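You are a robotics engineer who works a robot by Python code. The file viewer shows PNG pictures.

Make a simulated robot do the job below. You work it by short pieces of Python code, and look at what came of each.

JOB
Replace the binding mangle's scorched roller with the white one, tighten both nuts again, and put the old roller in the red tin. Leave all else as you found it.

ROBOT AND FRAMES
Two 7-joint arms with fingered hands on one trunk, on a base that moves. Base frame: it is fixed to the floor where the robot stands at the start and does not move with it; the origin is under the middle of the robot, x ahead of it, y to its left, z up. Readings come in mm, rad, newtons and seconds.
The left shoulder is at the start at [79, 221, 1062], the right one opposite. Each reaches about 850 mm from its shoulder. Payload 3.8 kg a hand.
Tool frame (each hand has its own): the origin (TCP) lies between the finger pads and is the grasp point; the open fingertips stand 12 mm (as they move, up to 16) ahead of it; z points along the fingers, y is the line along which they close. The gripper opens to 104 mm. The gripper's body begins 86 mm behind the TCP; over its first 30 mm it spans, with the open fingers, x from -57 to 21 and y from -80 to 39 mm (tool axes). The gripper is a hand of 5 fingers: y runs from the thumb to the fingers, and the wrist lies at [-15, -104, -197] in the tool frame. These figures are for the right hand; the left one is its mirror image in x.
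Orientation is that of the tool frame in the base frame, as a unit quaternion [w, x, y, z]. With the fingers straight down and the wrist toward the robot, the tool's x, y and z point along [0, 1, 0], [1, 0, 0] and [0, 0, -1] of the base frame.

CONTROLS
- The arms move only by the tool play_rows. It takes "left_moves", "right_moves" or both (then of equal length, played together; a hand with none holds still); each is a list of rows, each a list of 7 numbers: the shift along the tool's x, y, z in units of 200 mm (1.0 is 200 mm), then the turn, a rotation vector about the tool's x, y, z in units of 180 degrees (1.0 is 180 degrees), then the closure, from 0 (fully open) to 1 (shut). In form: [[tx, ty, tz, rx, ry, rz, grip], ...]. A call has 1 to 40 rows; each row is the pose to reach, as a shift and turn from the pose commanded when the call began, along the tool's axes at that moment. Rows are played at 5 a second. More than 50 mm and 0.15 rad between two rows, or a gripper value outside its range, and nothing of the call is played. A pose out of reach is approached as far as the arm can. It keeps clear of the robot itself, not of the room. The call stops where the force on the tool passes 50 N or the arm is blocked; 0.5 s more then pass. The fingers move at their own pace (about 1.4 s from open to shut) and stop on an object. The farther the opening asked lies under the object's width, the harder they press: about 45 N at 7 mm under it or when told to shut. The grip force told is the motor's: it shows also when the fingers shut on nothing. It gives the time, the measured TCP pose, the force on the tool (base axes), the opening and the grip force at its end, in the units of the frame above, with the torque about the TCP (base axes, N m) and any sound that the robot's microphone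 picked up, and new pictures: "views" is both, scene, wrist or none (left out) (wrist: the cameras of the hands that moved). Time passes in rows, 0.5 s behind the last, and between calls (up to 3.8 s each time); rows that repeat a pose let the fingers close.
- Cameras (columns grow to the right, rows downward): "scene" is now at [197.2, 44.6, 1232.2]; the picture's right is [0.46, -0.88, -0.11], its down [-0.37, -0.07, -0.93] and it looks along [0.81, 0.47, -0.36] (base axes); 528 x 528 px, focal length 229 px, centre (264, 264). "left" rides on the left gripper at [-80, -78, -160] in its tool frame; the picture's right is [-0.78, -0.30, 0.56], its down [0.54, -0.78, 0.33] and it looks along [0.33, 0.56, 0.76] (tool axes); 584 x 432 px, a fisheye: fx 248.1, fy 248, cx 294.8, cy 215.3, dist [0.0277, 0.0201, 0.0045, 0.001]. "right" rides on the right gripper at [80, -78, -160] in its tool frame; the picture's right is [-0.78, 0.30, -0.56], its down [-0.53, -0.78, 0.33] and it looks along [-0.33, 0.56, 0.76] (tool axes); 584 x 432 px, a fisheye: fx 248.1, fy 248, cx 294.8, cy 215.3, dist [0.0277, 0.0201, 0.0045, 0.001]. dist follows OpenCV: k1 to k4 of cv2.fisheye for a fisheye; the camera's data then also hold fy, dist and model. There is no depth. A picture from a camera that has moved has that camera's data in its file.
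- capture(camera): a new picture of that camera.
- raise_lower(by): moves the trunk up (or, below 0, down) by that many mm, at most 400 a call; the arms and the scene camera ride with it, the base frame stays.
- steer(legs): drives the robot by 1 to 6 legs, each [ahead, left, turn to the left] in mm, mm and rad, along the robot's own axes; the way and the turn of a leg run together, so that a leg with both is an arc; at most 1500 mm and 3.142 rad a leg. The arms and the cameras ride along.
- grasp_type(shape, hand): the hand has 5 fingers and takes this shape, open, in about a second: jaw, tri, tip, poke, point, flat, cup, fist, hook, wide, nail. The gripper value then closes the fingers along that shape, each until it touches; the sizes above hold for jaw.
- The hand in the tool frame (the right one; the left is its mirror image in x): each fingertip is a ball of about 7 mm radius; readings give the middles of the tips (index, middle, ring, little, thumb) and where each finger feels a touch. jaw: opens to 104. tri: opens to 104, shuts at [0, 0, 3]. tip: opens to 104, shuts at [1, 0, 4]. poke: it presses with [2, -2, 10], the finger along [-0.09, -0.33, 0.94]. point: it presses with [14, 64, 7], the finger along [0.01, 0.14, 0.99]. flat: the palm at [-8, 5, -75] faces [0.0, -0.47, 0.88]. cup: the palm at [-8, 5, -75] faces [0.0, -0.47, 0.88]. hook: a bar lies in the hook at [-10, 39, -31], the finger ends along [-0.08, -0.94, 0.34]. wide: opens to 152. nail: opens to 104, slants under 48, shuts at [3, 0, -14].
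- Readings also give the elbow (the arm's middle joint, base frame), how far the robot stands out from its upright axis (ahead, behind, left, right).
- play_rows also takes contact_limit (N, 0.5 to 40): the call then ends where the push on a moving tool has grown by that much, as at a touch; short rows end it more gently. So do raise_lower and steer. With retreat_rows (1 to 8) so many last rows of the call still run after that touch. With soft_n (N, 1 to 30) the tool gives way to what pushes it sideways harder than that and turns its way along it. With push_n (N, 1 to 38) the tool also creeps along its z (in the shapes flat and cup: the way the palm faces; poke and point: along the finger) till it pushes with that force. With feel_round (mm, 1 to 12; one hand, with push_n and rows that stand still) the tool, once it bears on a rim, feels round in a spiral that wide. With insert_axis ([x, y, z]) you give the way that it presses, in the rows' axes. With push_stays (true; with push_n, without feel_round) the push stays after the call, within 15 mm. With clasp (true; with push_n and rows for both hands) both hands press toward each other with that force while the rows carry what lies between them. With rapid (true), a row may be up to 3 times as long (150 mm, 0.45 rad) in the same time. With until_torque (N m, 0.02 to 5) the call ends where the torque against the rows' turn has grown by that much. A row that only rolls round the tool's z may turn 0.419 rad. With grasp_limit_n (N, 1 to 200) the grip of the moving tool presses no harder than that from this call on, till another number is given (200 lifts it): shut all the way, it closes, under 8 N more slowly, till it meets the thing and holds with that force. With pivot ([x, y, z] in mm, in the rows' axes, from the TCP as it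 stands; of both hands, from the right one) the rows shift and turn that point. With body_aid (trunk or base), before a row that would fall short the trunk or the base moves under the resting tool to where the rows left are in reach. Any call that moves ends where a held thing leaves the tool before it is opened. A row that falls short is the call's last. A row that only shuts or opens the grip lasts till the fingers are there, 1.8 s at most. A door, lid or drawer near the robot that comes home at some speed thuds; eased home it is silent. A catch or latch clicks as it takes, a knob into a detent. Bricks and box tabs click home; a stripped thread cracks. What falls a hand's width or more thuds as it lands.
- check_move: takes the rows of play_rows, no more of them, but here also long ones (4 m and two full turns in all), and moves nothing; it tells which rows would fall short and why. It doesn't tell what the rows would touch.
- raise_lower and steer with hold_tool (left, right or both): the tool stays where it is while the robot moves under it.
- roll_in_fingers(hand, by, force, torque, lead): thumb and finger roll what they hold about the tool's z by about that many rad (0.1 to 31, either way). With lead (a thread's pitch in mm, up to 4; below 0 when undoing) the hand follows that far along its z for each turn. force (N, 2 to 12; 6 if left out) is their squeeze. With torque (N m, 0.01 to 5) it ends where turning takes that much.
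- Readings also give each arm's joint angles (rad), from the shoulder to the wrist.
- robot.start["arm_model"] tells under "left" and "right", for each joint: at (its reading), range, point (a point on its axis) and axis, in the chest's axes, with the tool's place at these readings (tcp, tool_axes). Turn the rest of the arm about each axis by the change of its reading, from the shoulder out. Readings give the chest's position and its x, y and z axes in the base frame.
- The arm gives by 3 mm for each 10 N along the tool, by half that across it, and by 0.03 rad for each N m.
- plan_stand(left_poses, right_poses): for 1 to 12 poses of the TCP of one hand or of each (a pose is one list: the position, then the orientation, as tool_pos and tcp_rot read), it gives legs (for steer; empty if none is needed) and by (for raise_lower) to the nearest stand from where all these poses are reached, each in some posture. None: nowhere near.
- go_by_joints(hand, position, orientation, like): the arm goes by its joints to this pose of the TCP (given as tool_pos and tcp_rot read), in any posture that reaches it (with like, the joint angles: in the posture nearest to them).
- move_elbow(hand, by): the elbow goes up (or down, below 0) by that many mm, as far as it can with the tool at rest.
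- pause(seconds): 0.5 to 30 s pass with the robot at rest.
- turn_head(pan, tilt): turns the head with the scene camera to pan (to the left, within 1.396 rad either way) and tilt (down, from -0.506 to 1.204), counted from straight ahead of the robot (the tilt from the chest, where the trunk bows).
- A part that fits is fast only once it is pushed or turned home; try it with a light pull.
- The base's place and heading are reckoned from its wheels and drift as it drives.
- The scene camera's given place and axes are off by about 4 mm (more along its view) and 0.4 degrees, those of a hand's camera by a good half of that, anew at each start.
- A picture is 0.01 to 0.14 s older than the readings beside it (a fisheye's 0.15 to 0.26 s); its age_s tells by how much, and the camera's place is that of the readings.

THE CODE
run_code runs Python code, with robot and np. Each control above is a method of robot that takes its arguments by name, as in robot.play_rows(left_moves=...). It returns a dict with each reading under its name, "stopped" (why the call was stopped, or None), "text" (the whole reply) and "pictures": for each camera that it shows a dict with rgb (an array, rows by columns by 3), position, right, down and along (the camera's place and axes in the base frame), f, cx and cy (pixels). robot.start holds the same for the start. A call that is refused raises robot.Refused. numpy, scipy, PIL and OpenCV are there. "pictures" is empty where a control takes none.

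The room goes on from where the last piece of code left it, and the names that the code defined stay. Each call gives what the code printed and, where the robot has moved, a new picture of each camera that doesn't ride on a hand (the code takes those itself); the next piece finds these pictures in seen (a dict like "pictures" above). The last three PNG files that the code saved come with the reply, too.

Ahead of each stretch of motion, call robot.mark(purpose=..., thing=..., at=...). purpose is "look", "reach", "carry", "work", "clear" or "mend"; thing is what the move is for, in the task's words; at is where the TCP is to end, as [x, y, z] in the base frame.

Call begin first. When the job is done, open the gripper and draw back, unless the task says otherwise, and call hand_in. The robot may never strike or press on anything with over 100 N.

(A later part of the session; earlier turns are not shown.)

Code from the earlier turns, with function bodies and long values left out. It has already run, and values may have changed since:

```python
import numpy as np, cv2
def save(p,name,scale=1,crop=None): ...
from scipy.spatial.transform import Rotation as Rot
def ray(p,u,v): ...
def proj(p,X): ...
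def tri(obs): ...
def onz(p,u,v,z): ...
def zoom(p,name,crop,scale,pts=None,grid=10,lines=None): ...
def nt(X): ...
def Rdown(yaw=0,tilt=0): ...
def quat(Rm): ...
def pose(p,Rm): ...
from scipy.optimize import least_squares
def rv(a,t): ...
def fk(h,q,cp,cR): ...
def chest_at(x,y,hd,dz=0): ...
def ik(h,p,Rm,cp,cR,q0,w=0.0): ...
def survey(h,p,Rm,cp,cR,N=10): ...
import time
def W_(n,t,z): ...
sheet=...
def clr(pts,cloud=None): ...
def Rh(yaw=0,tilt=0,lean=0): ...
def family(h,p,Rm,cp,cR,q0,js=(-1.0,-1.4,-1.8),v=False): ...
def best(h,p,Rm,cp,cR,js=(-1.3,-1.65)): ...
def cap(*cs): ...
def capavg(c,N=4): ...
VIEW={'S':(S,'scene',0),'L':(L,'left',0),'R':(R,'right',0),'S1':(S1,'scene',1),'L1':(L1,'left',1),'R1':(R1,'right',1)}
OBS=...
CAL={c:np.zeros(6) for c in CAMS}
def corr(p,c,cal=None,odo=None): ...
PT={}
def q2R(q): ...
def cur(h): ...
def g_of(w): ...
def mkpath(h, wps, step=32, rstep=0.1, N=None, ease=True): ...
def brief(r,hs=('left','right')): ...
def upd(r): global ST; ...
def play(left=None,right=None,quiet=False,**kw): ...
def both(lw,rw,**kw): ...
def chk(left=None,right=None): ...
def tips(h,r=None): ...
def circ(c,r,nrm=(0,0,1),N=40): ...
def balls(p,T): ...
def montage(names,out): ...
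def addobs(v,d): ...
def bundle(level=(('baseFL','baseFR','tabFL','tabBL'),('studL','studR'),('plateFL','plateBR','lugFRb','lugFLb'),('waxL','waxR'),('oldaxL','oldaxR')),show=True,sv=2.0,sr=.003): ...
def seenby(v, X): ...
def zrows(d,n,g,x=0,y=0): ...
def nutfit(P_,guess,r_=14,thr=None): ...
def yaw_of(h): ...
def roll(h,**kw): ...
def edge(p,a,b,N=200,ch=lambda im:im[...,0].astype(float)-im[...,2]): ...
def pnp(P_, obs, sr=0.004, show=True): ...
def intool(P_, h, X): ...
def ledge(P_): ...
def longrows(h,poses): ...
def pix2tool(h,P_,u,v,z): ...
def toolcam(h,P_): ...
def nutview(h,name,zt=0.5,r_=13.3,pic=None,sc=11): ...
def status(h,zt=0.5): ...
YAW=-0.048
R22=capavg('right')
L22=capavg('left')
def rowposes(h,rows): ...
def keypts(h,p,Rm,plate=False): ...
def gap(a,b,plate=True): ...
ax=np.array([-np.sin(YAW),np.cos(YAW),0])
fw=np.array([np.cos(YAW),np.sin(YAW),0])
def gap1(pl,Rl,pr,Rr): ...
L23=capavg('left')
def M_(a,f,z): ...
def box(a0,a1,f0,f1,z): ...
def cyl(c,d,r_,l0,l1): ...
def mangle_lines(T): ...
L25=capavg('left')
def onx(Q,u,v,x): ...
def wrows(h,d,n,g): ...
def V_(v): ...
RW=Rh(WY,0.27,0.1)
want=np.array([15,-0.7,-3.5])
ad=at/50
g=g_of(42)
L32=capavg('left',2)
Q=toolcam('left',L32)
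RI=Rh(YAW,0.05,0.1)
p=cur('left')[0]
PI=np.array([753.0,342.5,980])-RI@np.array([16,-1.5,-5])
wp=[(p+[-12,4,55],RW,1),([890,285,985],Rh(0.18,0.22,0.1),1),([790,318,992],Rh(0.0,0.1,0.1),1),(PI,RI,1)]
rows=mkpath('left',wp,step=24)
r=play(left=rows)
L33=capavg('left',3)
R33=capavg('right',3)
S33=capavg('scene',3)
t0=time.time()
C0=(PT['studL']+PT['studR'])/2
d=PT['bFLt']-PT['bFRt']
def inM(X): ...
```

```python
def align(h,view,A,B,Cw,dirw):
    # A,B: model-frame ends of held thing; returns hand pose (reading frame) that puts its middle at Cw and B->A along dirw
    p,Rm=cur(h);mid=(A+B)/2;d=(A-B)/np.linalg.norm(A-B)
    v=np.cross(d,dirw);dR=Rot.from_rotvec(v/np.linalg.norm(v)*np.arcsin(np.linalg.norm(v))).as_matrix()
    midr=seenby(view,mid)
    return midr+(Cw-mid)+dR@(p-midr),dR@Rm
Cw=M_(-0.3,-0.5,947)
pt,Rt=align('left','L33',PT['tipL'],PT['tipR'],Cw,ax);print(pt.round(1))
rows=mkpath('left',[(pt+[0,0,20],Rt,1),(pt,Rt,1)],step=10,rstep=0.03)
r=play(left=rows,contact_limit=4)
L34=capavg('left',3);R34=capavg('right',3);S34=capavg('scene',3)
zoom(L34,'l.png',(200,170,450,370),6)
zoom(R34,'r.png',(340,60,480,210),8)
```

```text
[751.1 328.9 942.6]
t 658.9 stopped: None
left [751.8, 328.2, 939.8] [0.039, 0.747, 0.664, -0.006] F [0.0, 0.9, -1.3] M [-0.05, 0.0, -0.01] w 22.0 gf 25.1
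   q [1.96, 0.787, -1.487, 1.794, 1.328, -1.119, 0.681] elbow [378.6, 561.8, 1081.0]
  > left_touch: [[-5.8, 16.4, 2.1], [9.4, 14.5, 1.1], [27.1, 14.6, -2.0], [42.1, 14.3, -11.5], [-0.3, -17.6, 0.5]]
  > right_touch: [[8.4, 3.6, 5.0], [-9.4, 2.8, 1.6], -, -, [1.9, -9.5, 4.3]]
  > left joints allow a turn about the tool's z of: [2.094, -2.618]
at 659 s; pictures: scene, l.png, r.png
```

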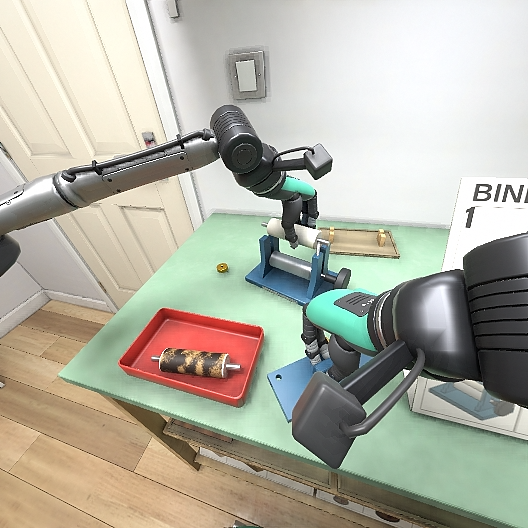

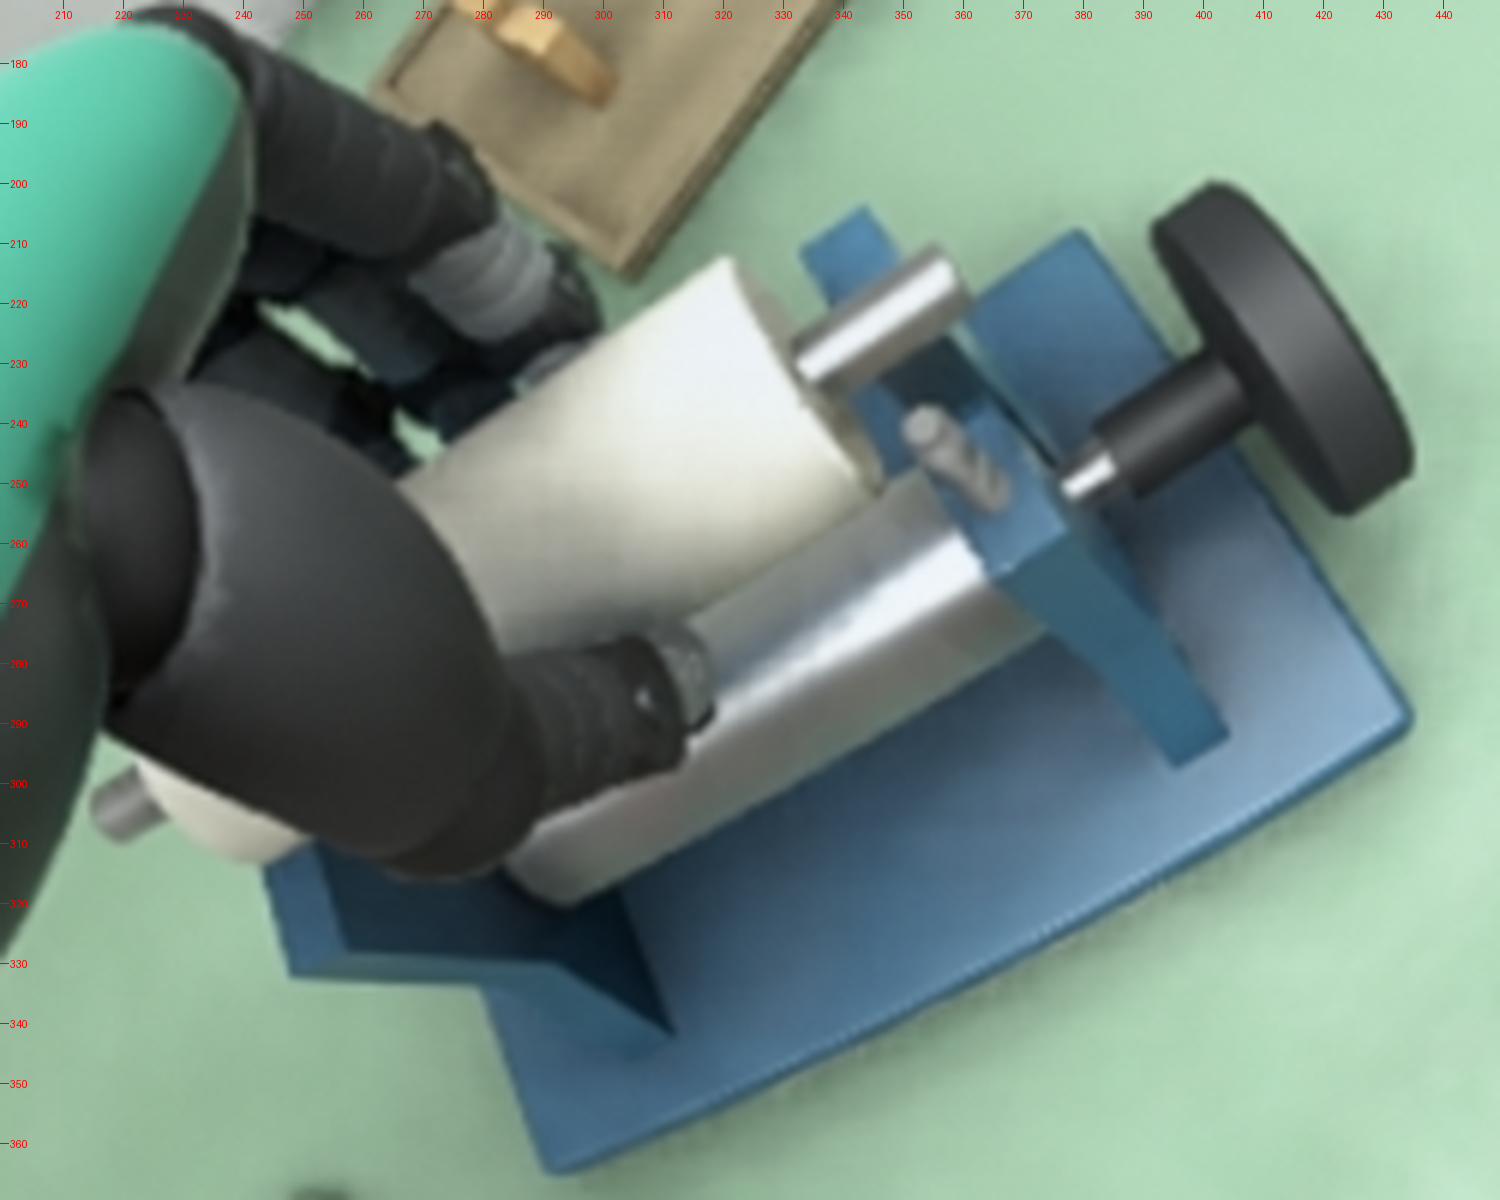

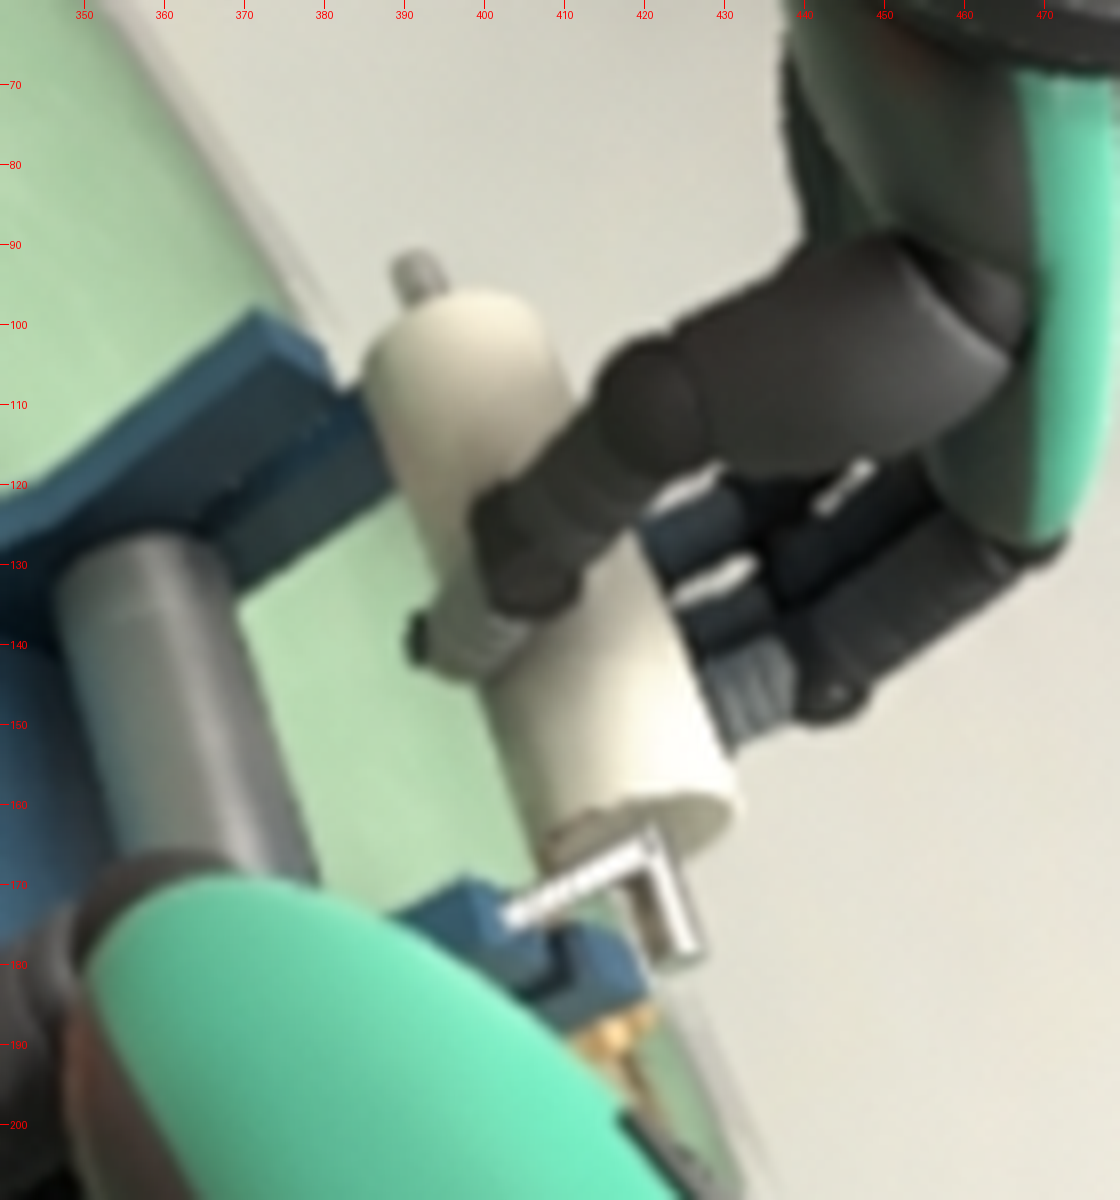

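```python
def fitcam(P_,c,obs,sv=3,sr=.004,show=True):
    def f(x):
        Q=corr(P_,c,CAL[c]+x);return np.r_[np.concatenate([(proj(Q,PT[n])-np.array(uv))/0.4 for n,uv in obs.items()]),x[:3]/sv,x[3:]/sr]
    s=least_squares(f,np.zeros(6),x_scale=[1,1,1,.005,.005,.005])
    if show: print(c,s.x[:3].round(1),s.x[3:].round(4),'res',(np.abs(s.fun[:-6]).max()*.4).round(2))
    return corr(P_,c,CAL[c]+s.x)
QL=fitcam(L34,'left',dict(fRBo=(343.5,203.3),fRBi=(332.3,211),fRFo=(377,258.3),fRFi=(364.7,266),studR=(353.7,240.7),fLFo=(247.7,332.3),fLFi=(257,328),bFRt=(435,289),bBRt=(379.3,207.3),bFLt=(290.7,365.3)))
QR=fitcam(R34,'right',dict(studR=(419.8,165.3),fLFo=(372,97.7),fLFi=(373,103.3),fRFi=(397.5,169)))
tR=tri([(QL,358.4,214.5),(QR,424.5,179.3)]);tL=tri([(QL,219.7,304.5),(QR,391.3,93.5)])
print(inM(tR[0]),tR[1],inM(tL[0]),tL[1],np.linalg.norm(tR[0]-tL[0]))
```

```text
left [-0.5  0.6 -0.4] [0.0009 0.0012 0.0016] res 0.47
right [0.4 0.  1.1] [0.0011 0.0002 0.0017] res 0.7
[-7.210e+01 -3.000e-01  9.442e+02] [0.2, 0.2] [ 7.330e+01 -5.000e-01  9.457e+02] [0.3, 0.3] 145.46212565475594
at 659 s; pictures: none, as the robot has not moved
```

```python
robot.mark(purpose="carry",thing="white roller",at=[751,328,897])
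z0=cur('left')[0][2]
Rm=cur('left')[1]
rows=[[*map(float,Rm.T@(-0.7*ax+np.array([0,0,-d]))/200),0,0,0,1.0] for d in (4,9,14,19,24,29,34,38,41,43,45,47)]
r=play(left=rows,contact_limit=4)
print('down',z0-cur('left')[0][2])
L35=capavg('left',3);S35=capavg('scene',3)
zoom(L35,'l.png',(200,150,450,370),6)
zoom(S35,'s.png',(235,190,365,320),8)
```

```text
t 660.7 stopped: stopped in row 6 (left hand): the force on the tool changed by as much as was asked; the commanded pose now lies on the row's line, as far along as the tool got
left [753.3, 327.4, 919.9] [0.039, 0.747, 0.664, -0.006] F [0.3, 0.3, -1.4] M [-0.01, 0.0, 0.03] w 21.9 gf 24.9
   q [1.922, 0.791, -1.499, 1.808, 1.285, -1.091, 0.7] elbow [377.2, 559.9, 1073.9]
  > left_touch: [[-6.3, 14.5, 1.5], [10.0, 14.0, 1.9], [26.8, 13.1, -2.3], [41.6, 13.7, -12.0], [-0.2, -18.2, 0.2]]
  > right_touch: [[9.8, 3.6, 5.6], [-7.7, 3.0, 2.1], -, -, [2.7, -11.0, 4.1]]
  > left joints allow a turn about the tool's z of: [2.094, -2.618]
  > stopped in row 6 (left hand): the force on the tool changed by as much as was asked; the commanded pose now lies on the row's line, as far along as the tool got
down 19.899999999999977
at 661 s; pictures: scene, l.png, s.png
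```

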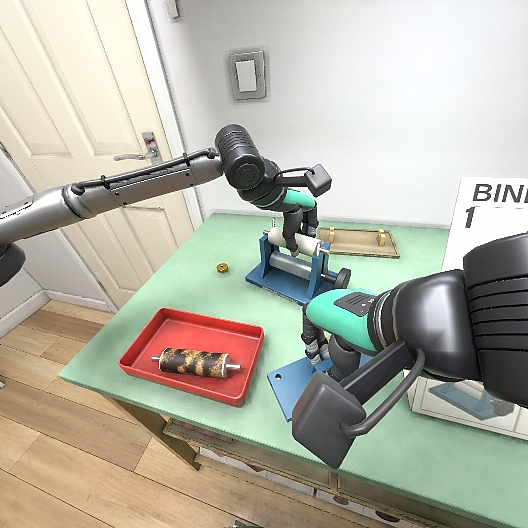

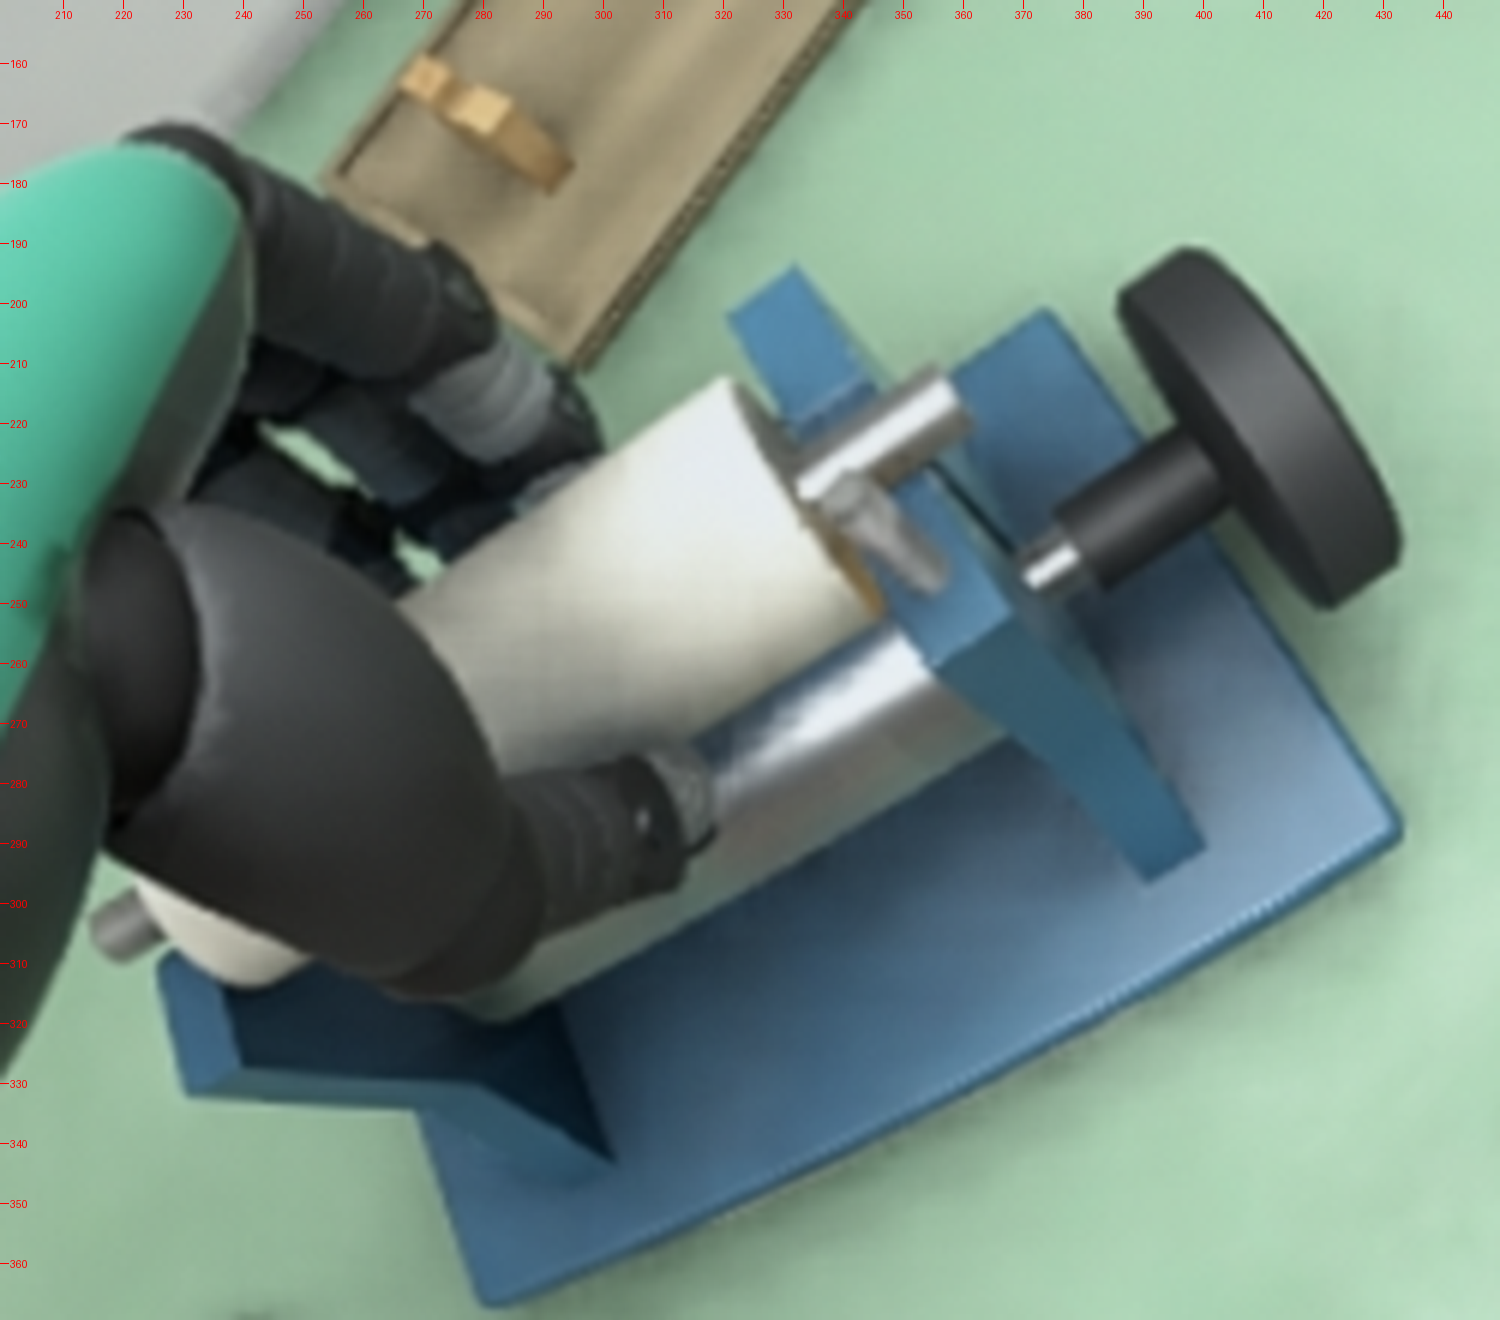

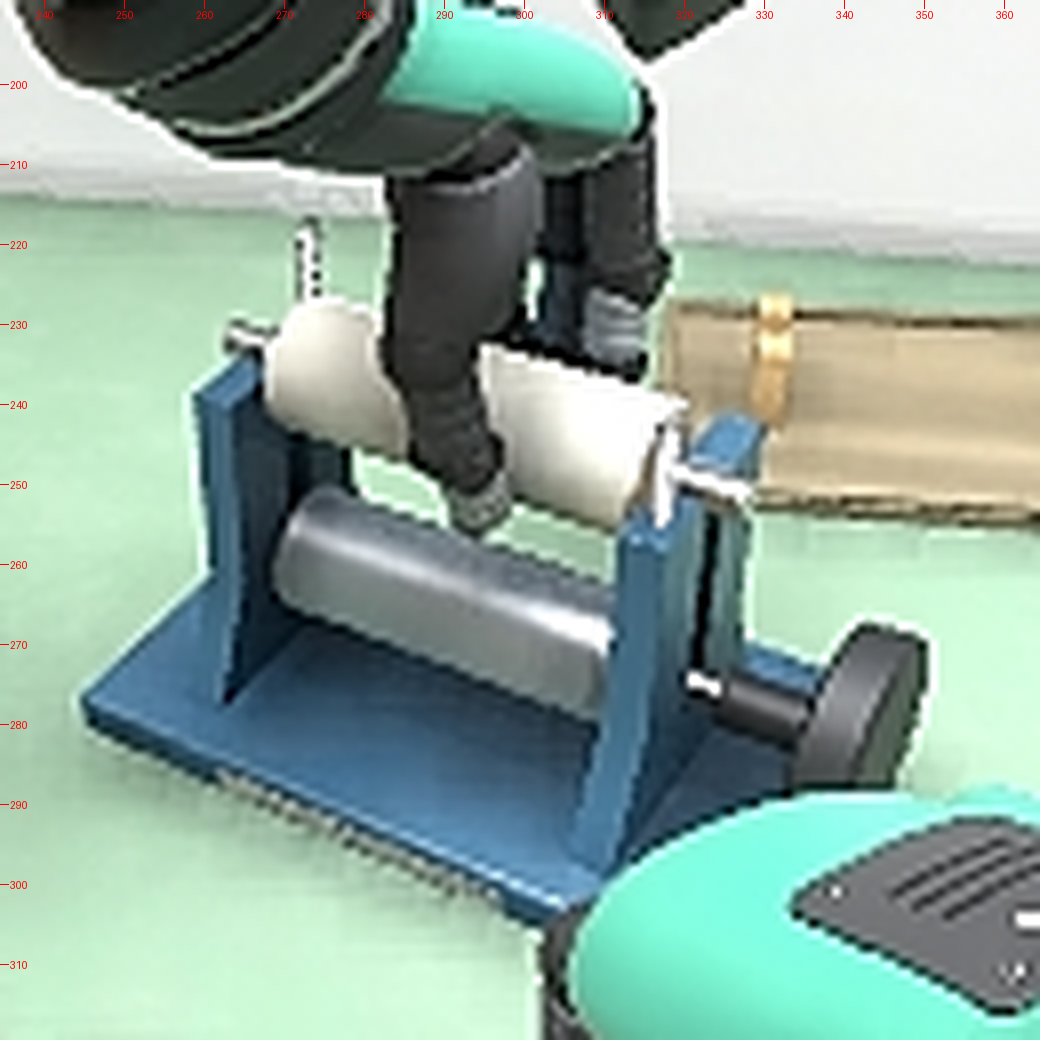

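```python
def cam3(Q,X): return np.array([Q['right'],Q['down'],Q['along']])@(X-Q['position'])
def wor3(Q,c): return Q['position']+np.array([Q['right'],Q['down'],Q['along']]).T@c
cR_,cL_=cam3(QL,tR[0]),cam3(QL,tL[0])
Q5=fitcam(L35,'left',dict(fRBo=(332,193.3),fRBi=(320.3,202),fRFo=(368.3,252),fRFi=(355,260.7),studR=(340.7,231.3),fLFo=(230.3,332.3),fLFi=(240,327.5),bFRt=(433.5,288),bBRt=(374,200.5),bFLt=(280,367.3)))
np.set_printoptions(suppress=True)
print(inM(wor3(Q5,cR_)),inM(wor3(Q5,cL_)))
R35=capavg('right',3)
slot=lambda s:[M_(s,f,z) for f,z in ((-29,926),(-8,926),(-5.2,921),(-5.2,870),(4.2,870),(4.2,921),(7,926),(28,926))]
zoom(Q5,'l.png',(305,185,385,270),14,lines=[slot(-66),slot(-54.6)])
zoom(QR,'r.png',(355,85,435,200),11,lines=[slot(-66),slot(54)]) if False else None
QR5=dict(QR);QR5['rgb']=R35['rgb']
zoom(QR5,'r.png',(355,85,435,200),11,lines=[slot(-66),slot(54)])
```

```text
left [-0.   0.1  1.3] [0.0014 0.0027 0.0034] res 0.76
[-73.6   0.2 923.5] [ 71.9  -0.1 924.9]
at 661 s; pictures: l.png, r.png
```

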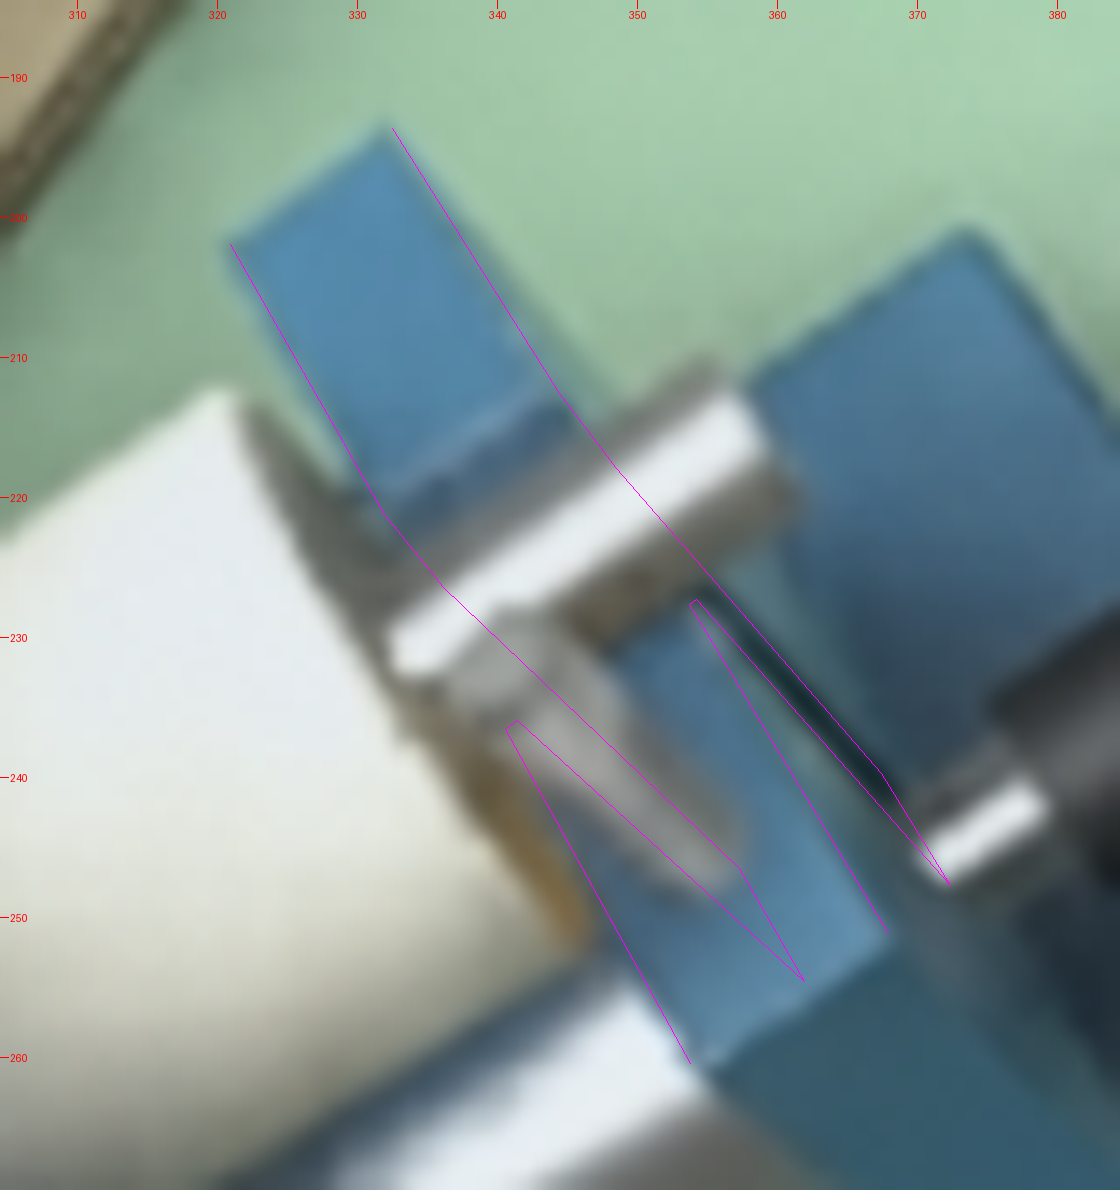

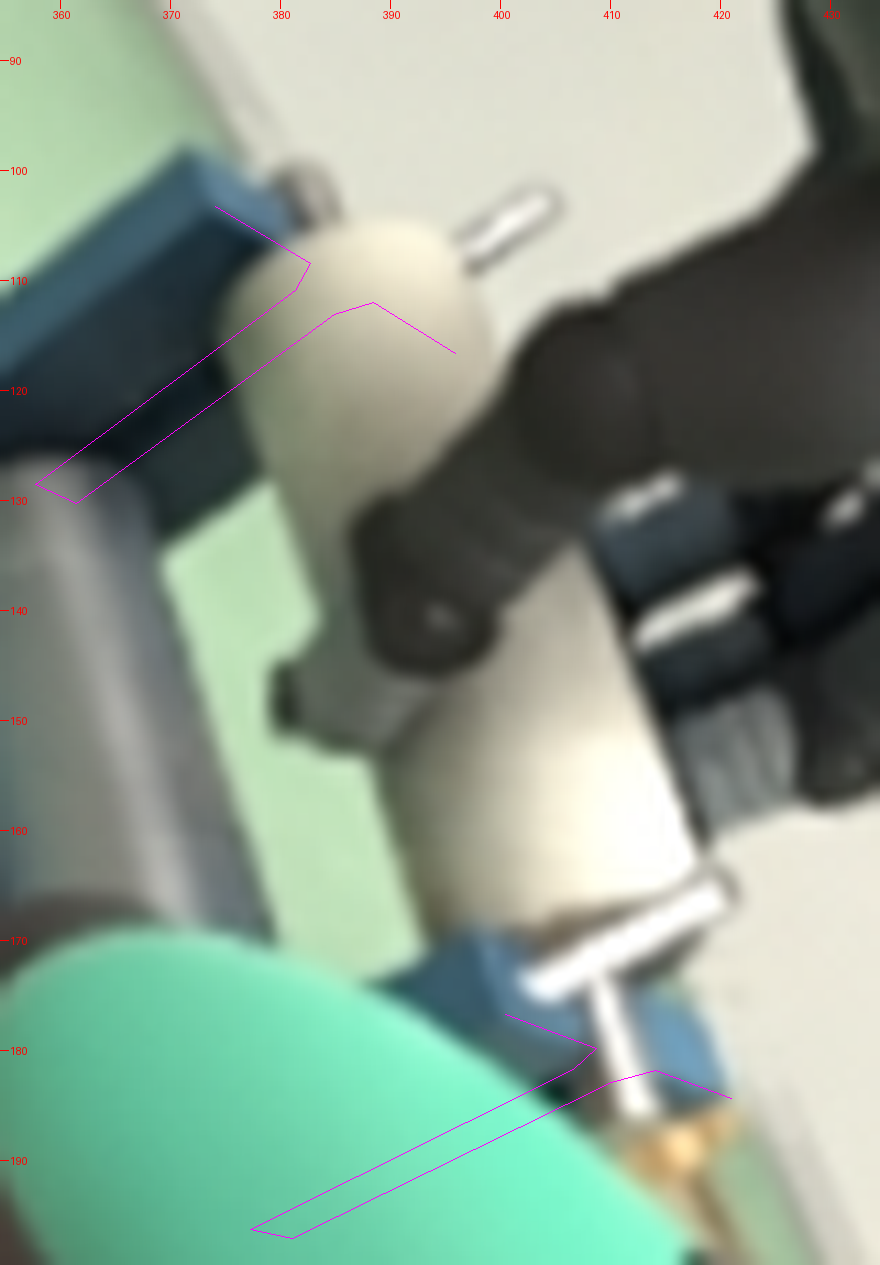

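```python
z0=cur('left')[0][2]
Rm=cur('left')[1]
rows=[[*map(float,Rm.T@(-0.6*fw+0.4*ax+np.array([0,0,-d]))/200),0,0,0,1.0] for d in (1.5,3.5,6,9,12,15,18,20,22,24,26)]
r=play(left=rows,contact_limit=8,soft_n=2)
print('down',z0-cur('left')[0][2])
L35=capavg('left',3);S35=capavg('scene',3)
zoom(L35,'l.png',(200,150,450,370),6)
zoom(S35,'s.png',(235,190,365,320),8)
```

```text
t 663.2 stopped: None
left [752.3, 327.7, 894.4] [0.04, 0.749, 0.662, -0.007] F [-2.7, -0.2, 1.3] M [-0.01, -0.02, -0.13] w 22.4 gf 24.7
   q [1.874, 0.801, -1.515, 1.822, 1.236, -1.051, 0.712] elbow [377.8, 561.4, 1060.6]
  > left_touch: [[-6.0, 14.9, 2.2], [10.2, 14.1, 1.9], [26.7, 12.7, -1.6], [41.7, 13.1, -12.3], [-1.3, -17.9, 0.1]]
  > right_touch: [[8.8, 3.6, 5.5], [-8.0, 3.4, 2.0], -, -, [3.4, -9.7, 4.0]]
  > left joints allow a turn about the tool's z of: [2.269, -2.793]
down 25.5
at 663 s; pictures: scene, l.png, s.png
```

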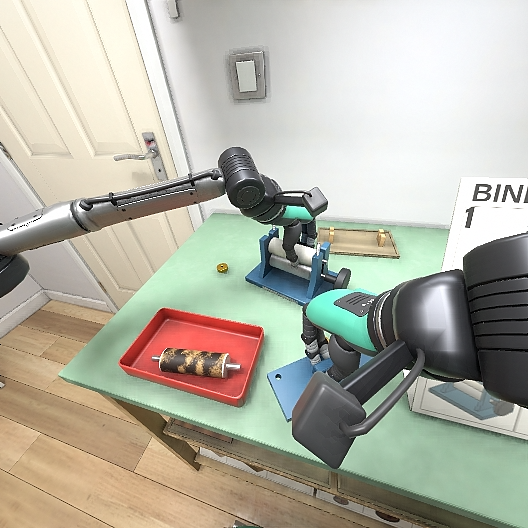

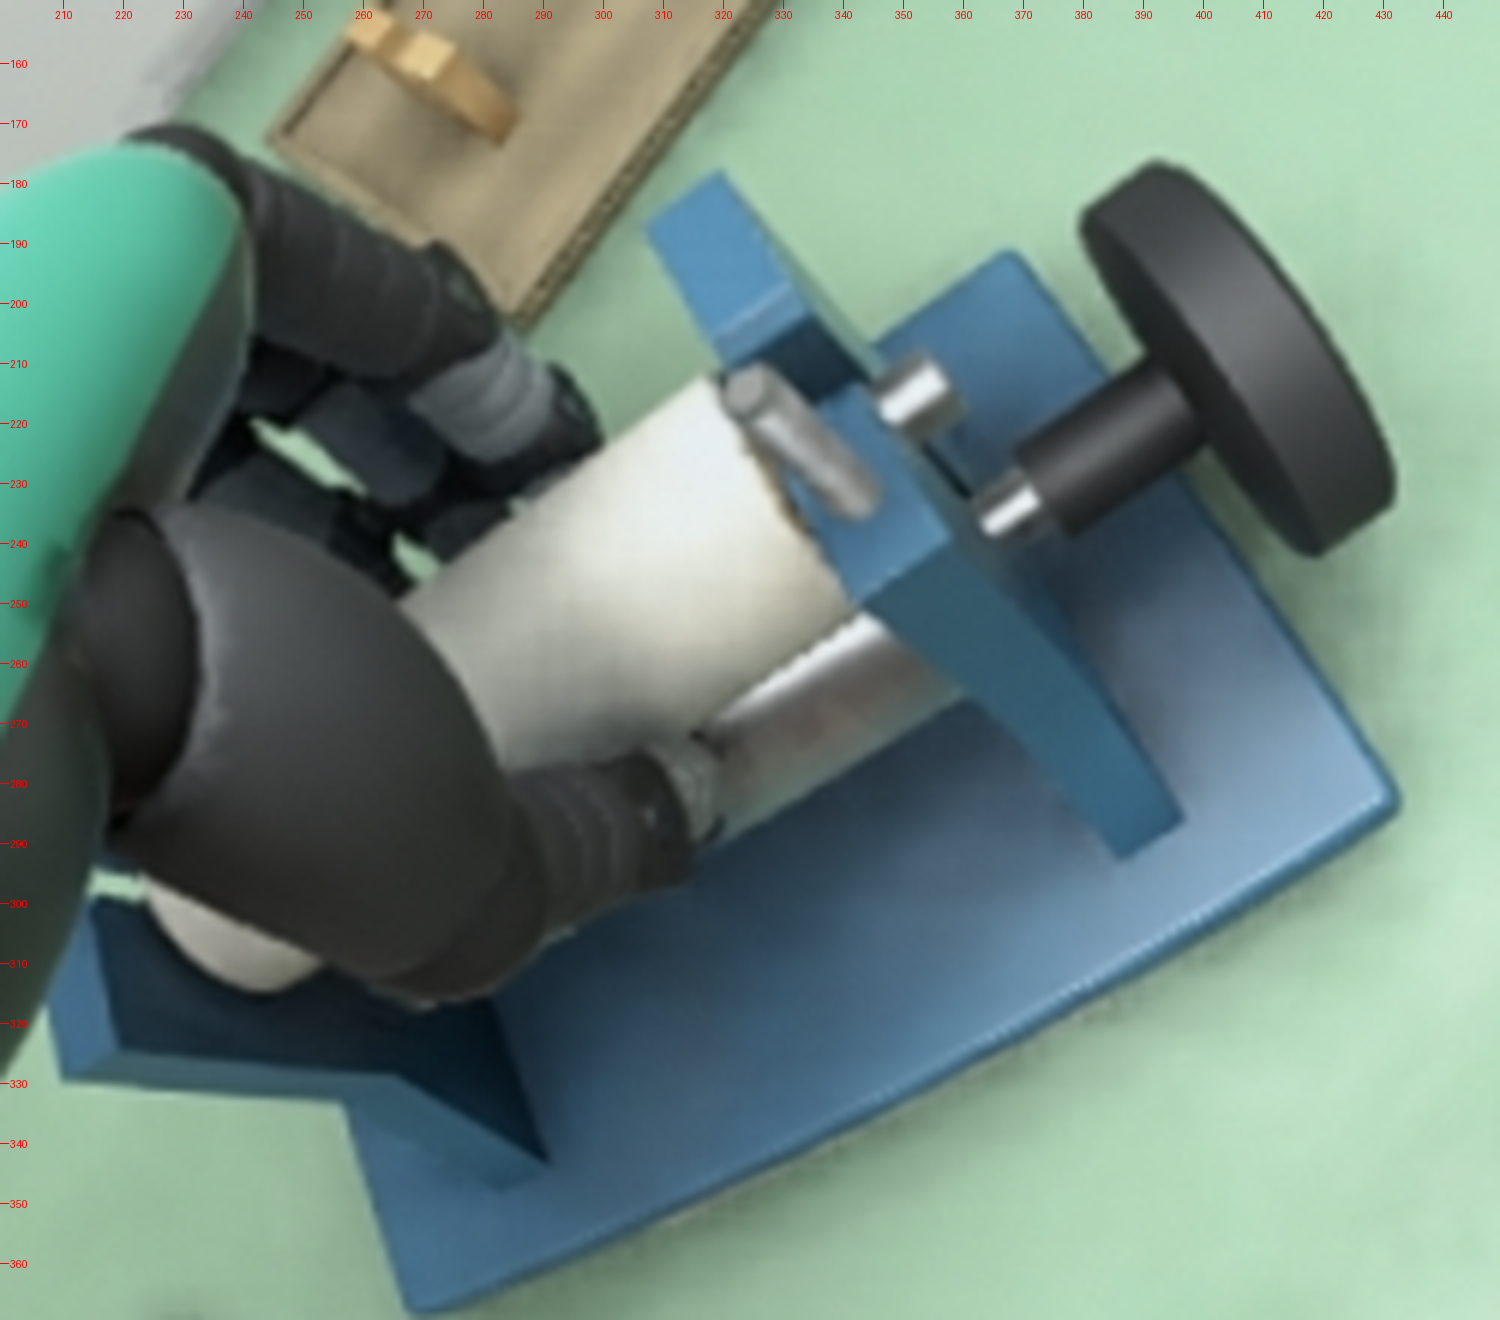

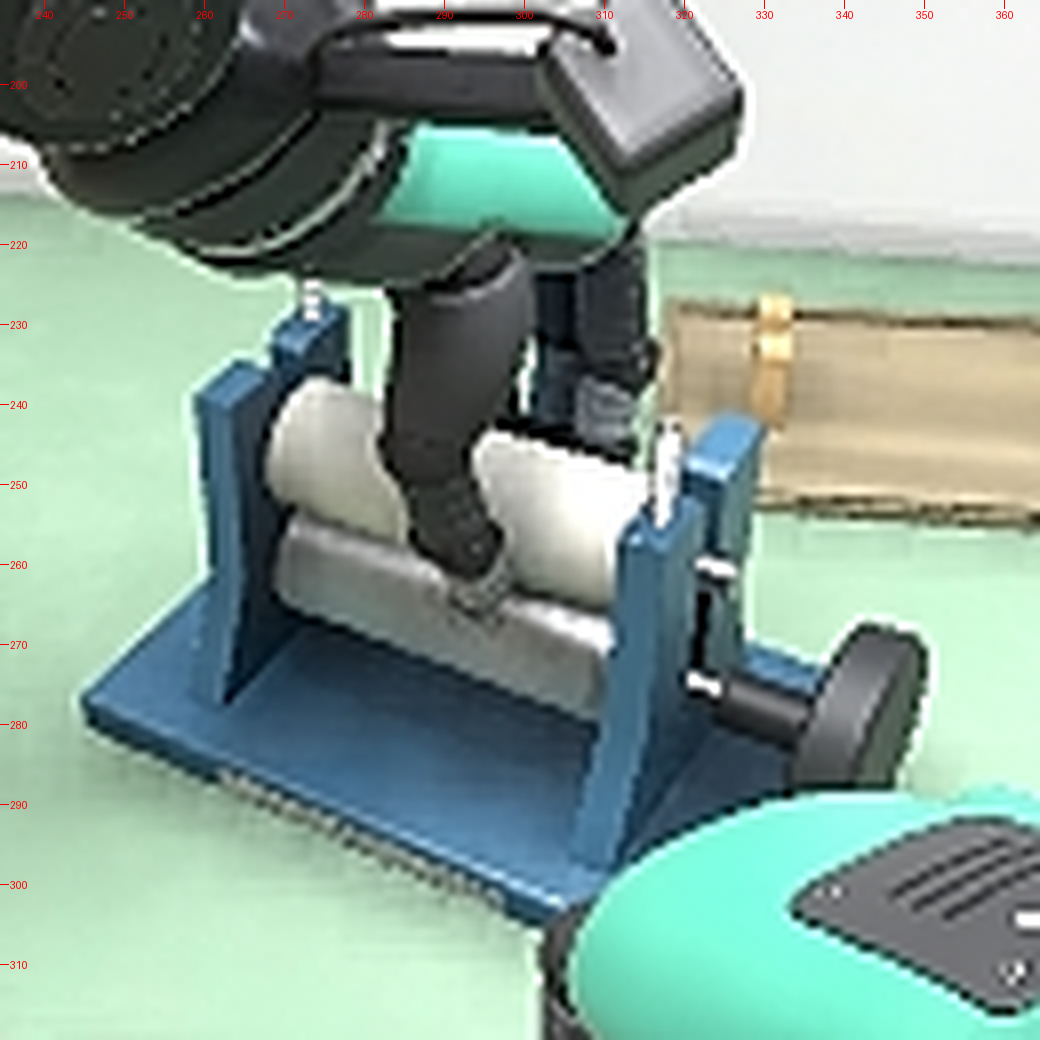

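```python
robot.mark(purpose="clear",thing="white roller",at=[715,560,900])
g=g_of(56)
r=play(left=[[0,0,0,0,0,0,g]]*2,quiet=True)
p,Rm=cur('left')
rows=mkpath('left',[(p+[0,0,45],Rm,g),(p+[-3,8,85],Rm,g),([730,450,990],Rh(-0.2,0.02,0.03),g),([717,545,945],Rh(-0.3),g),([715,560,900],Rh(-0.3),g)],step=30)
r=play(left=rows)
R36=capavg('right',3);L36=capavg('left',3)
zoom(R36,'r.png',(170,170,350,340),8)
zoom(L36,'l.png',(290,0,530,200),6)
```

```text
t 668.9 stopped: None
left [715.4, 561.9, 900.4] [-0.001, 0.806, 0.592, 0.0] F [-0.4, 0.5, 0.0] M [0.0, 0.0, -0.01] w 55.7 gf 0.0
   q [1.813, 1.112, -1.396, 1.48, 1.705, -1.098, -0.262] elbow [297.8, 598.0, 1047.5]
  > right_touch: [[8.9, 4.0, 4.9], [-7.9, 2.5, 1.8], -, -, [3.4, -9.3, 3.8]]
  > left joints allow a turn about the tool's z of: [1.222, -2.967]
at 669 s; pictures: scene, r.png, l.png
```

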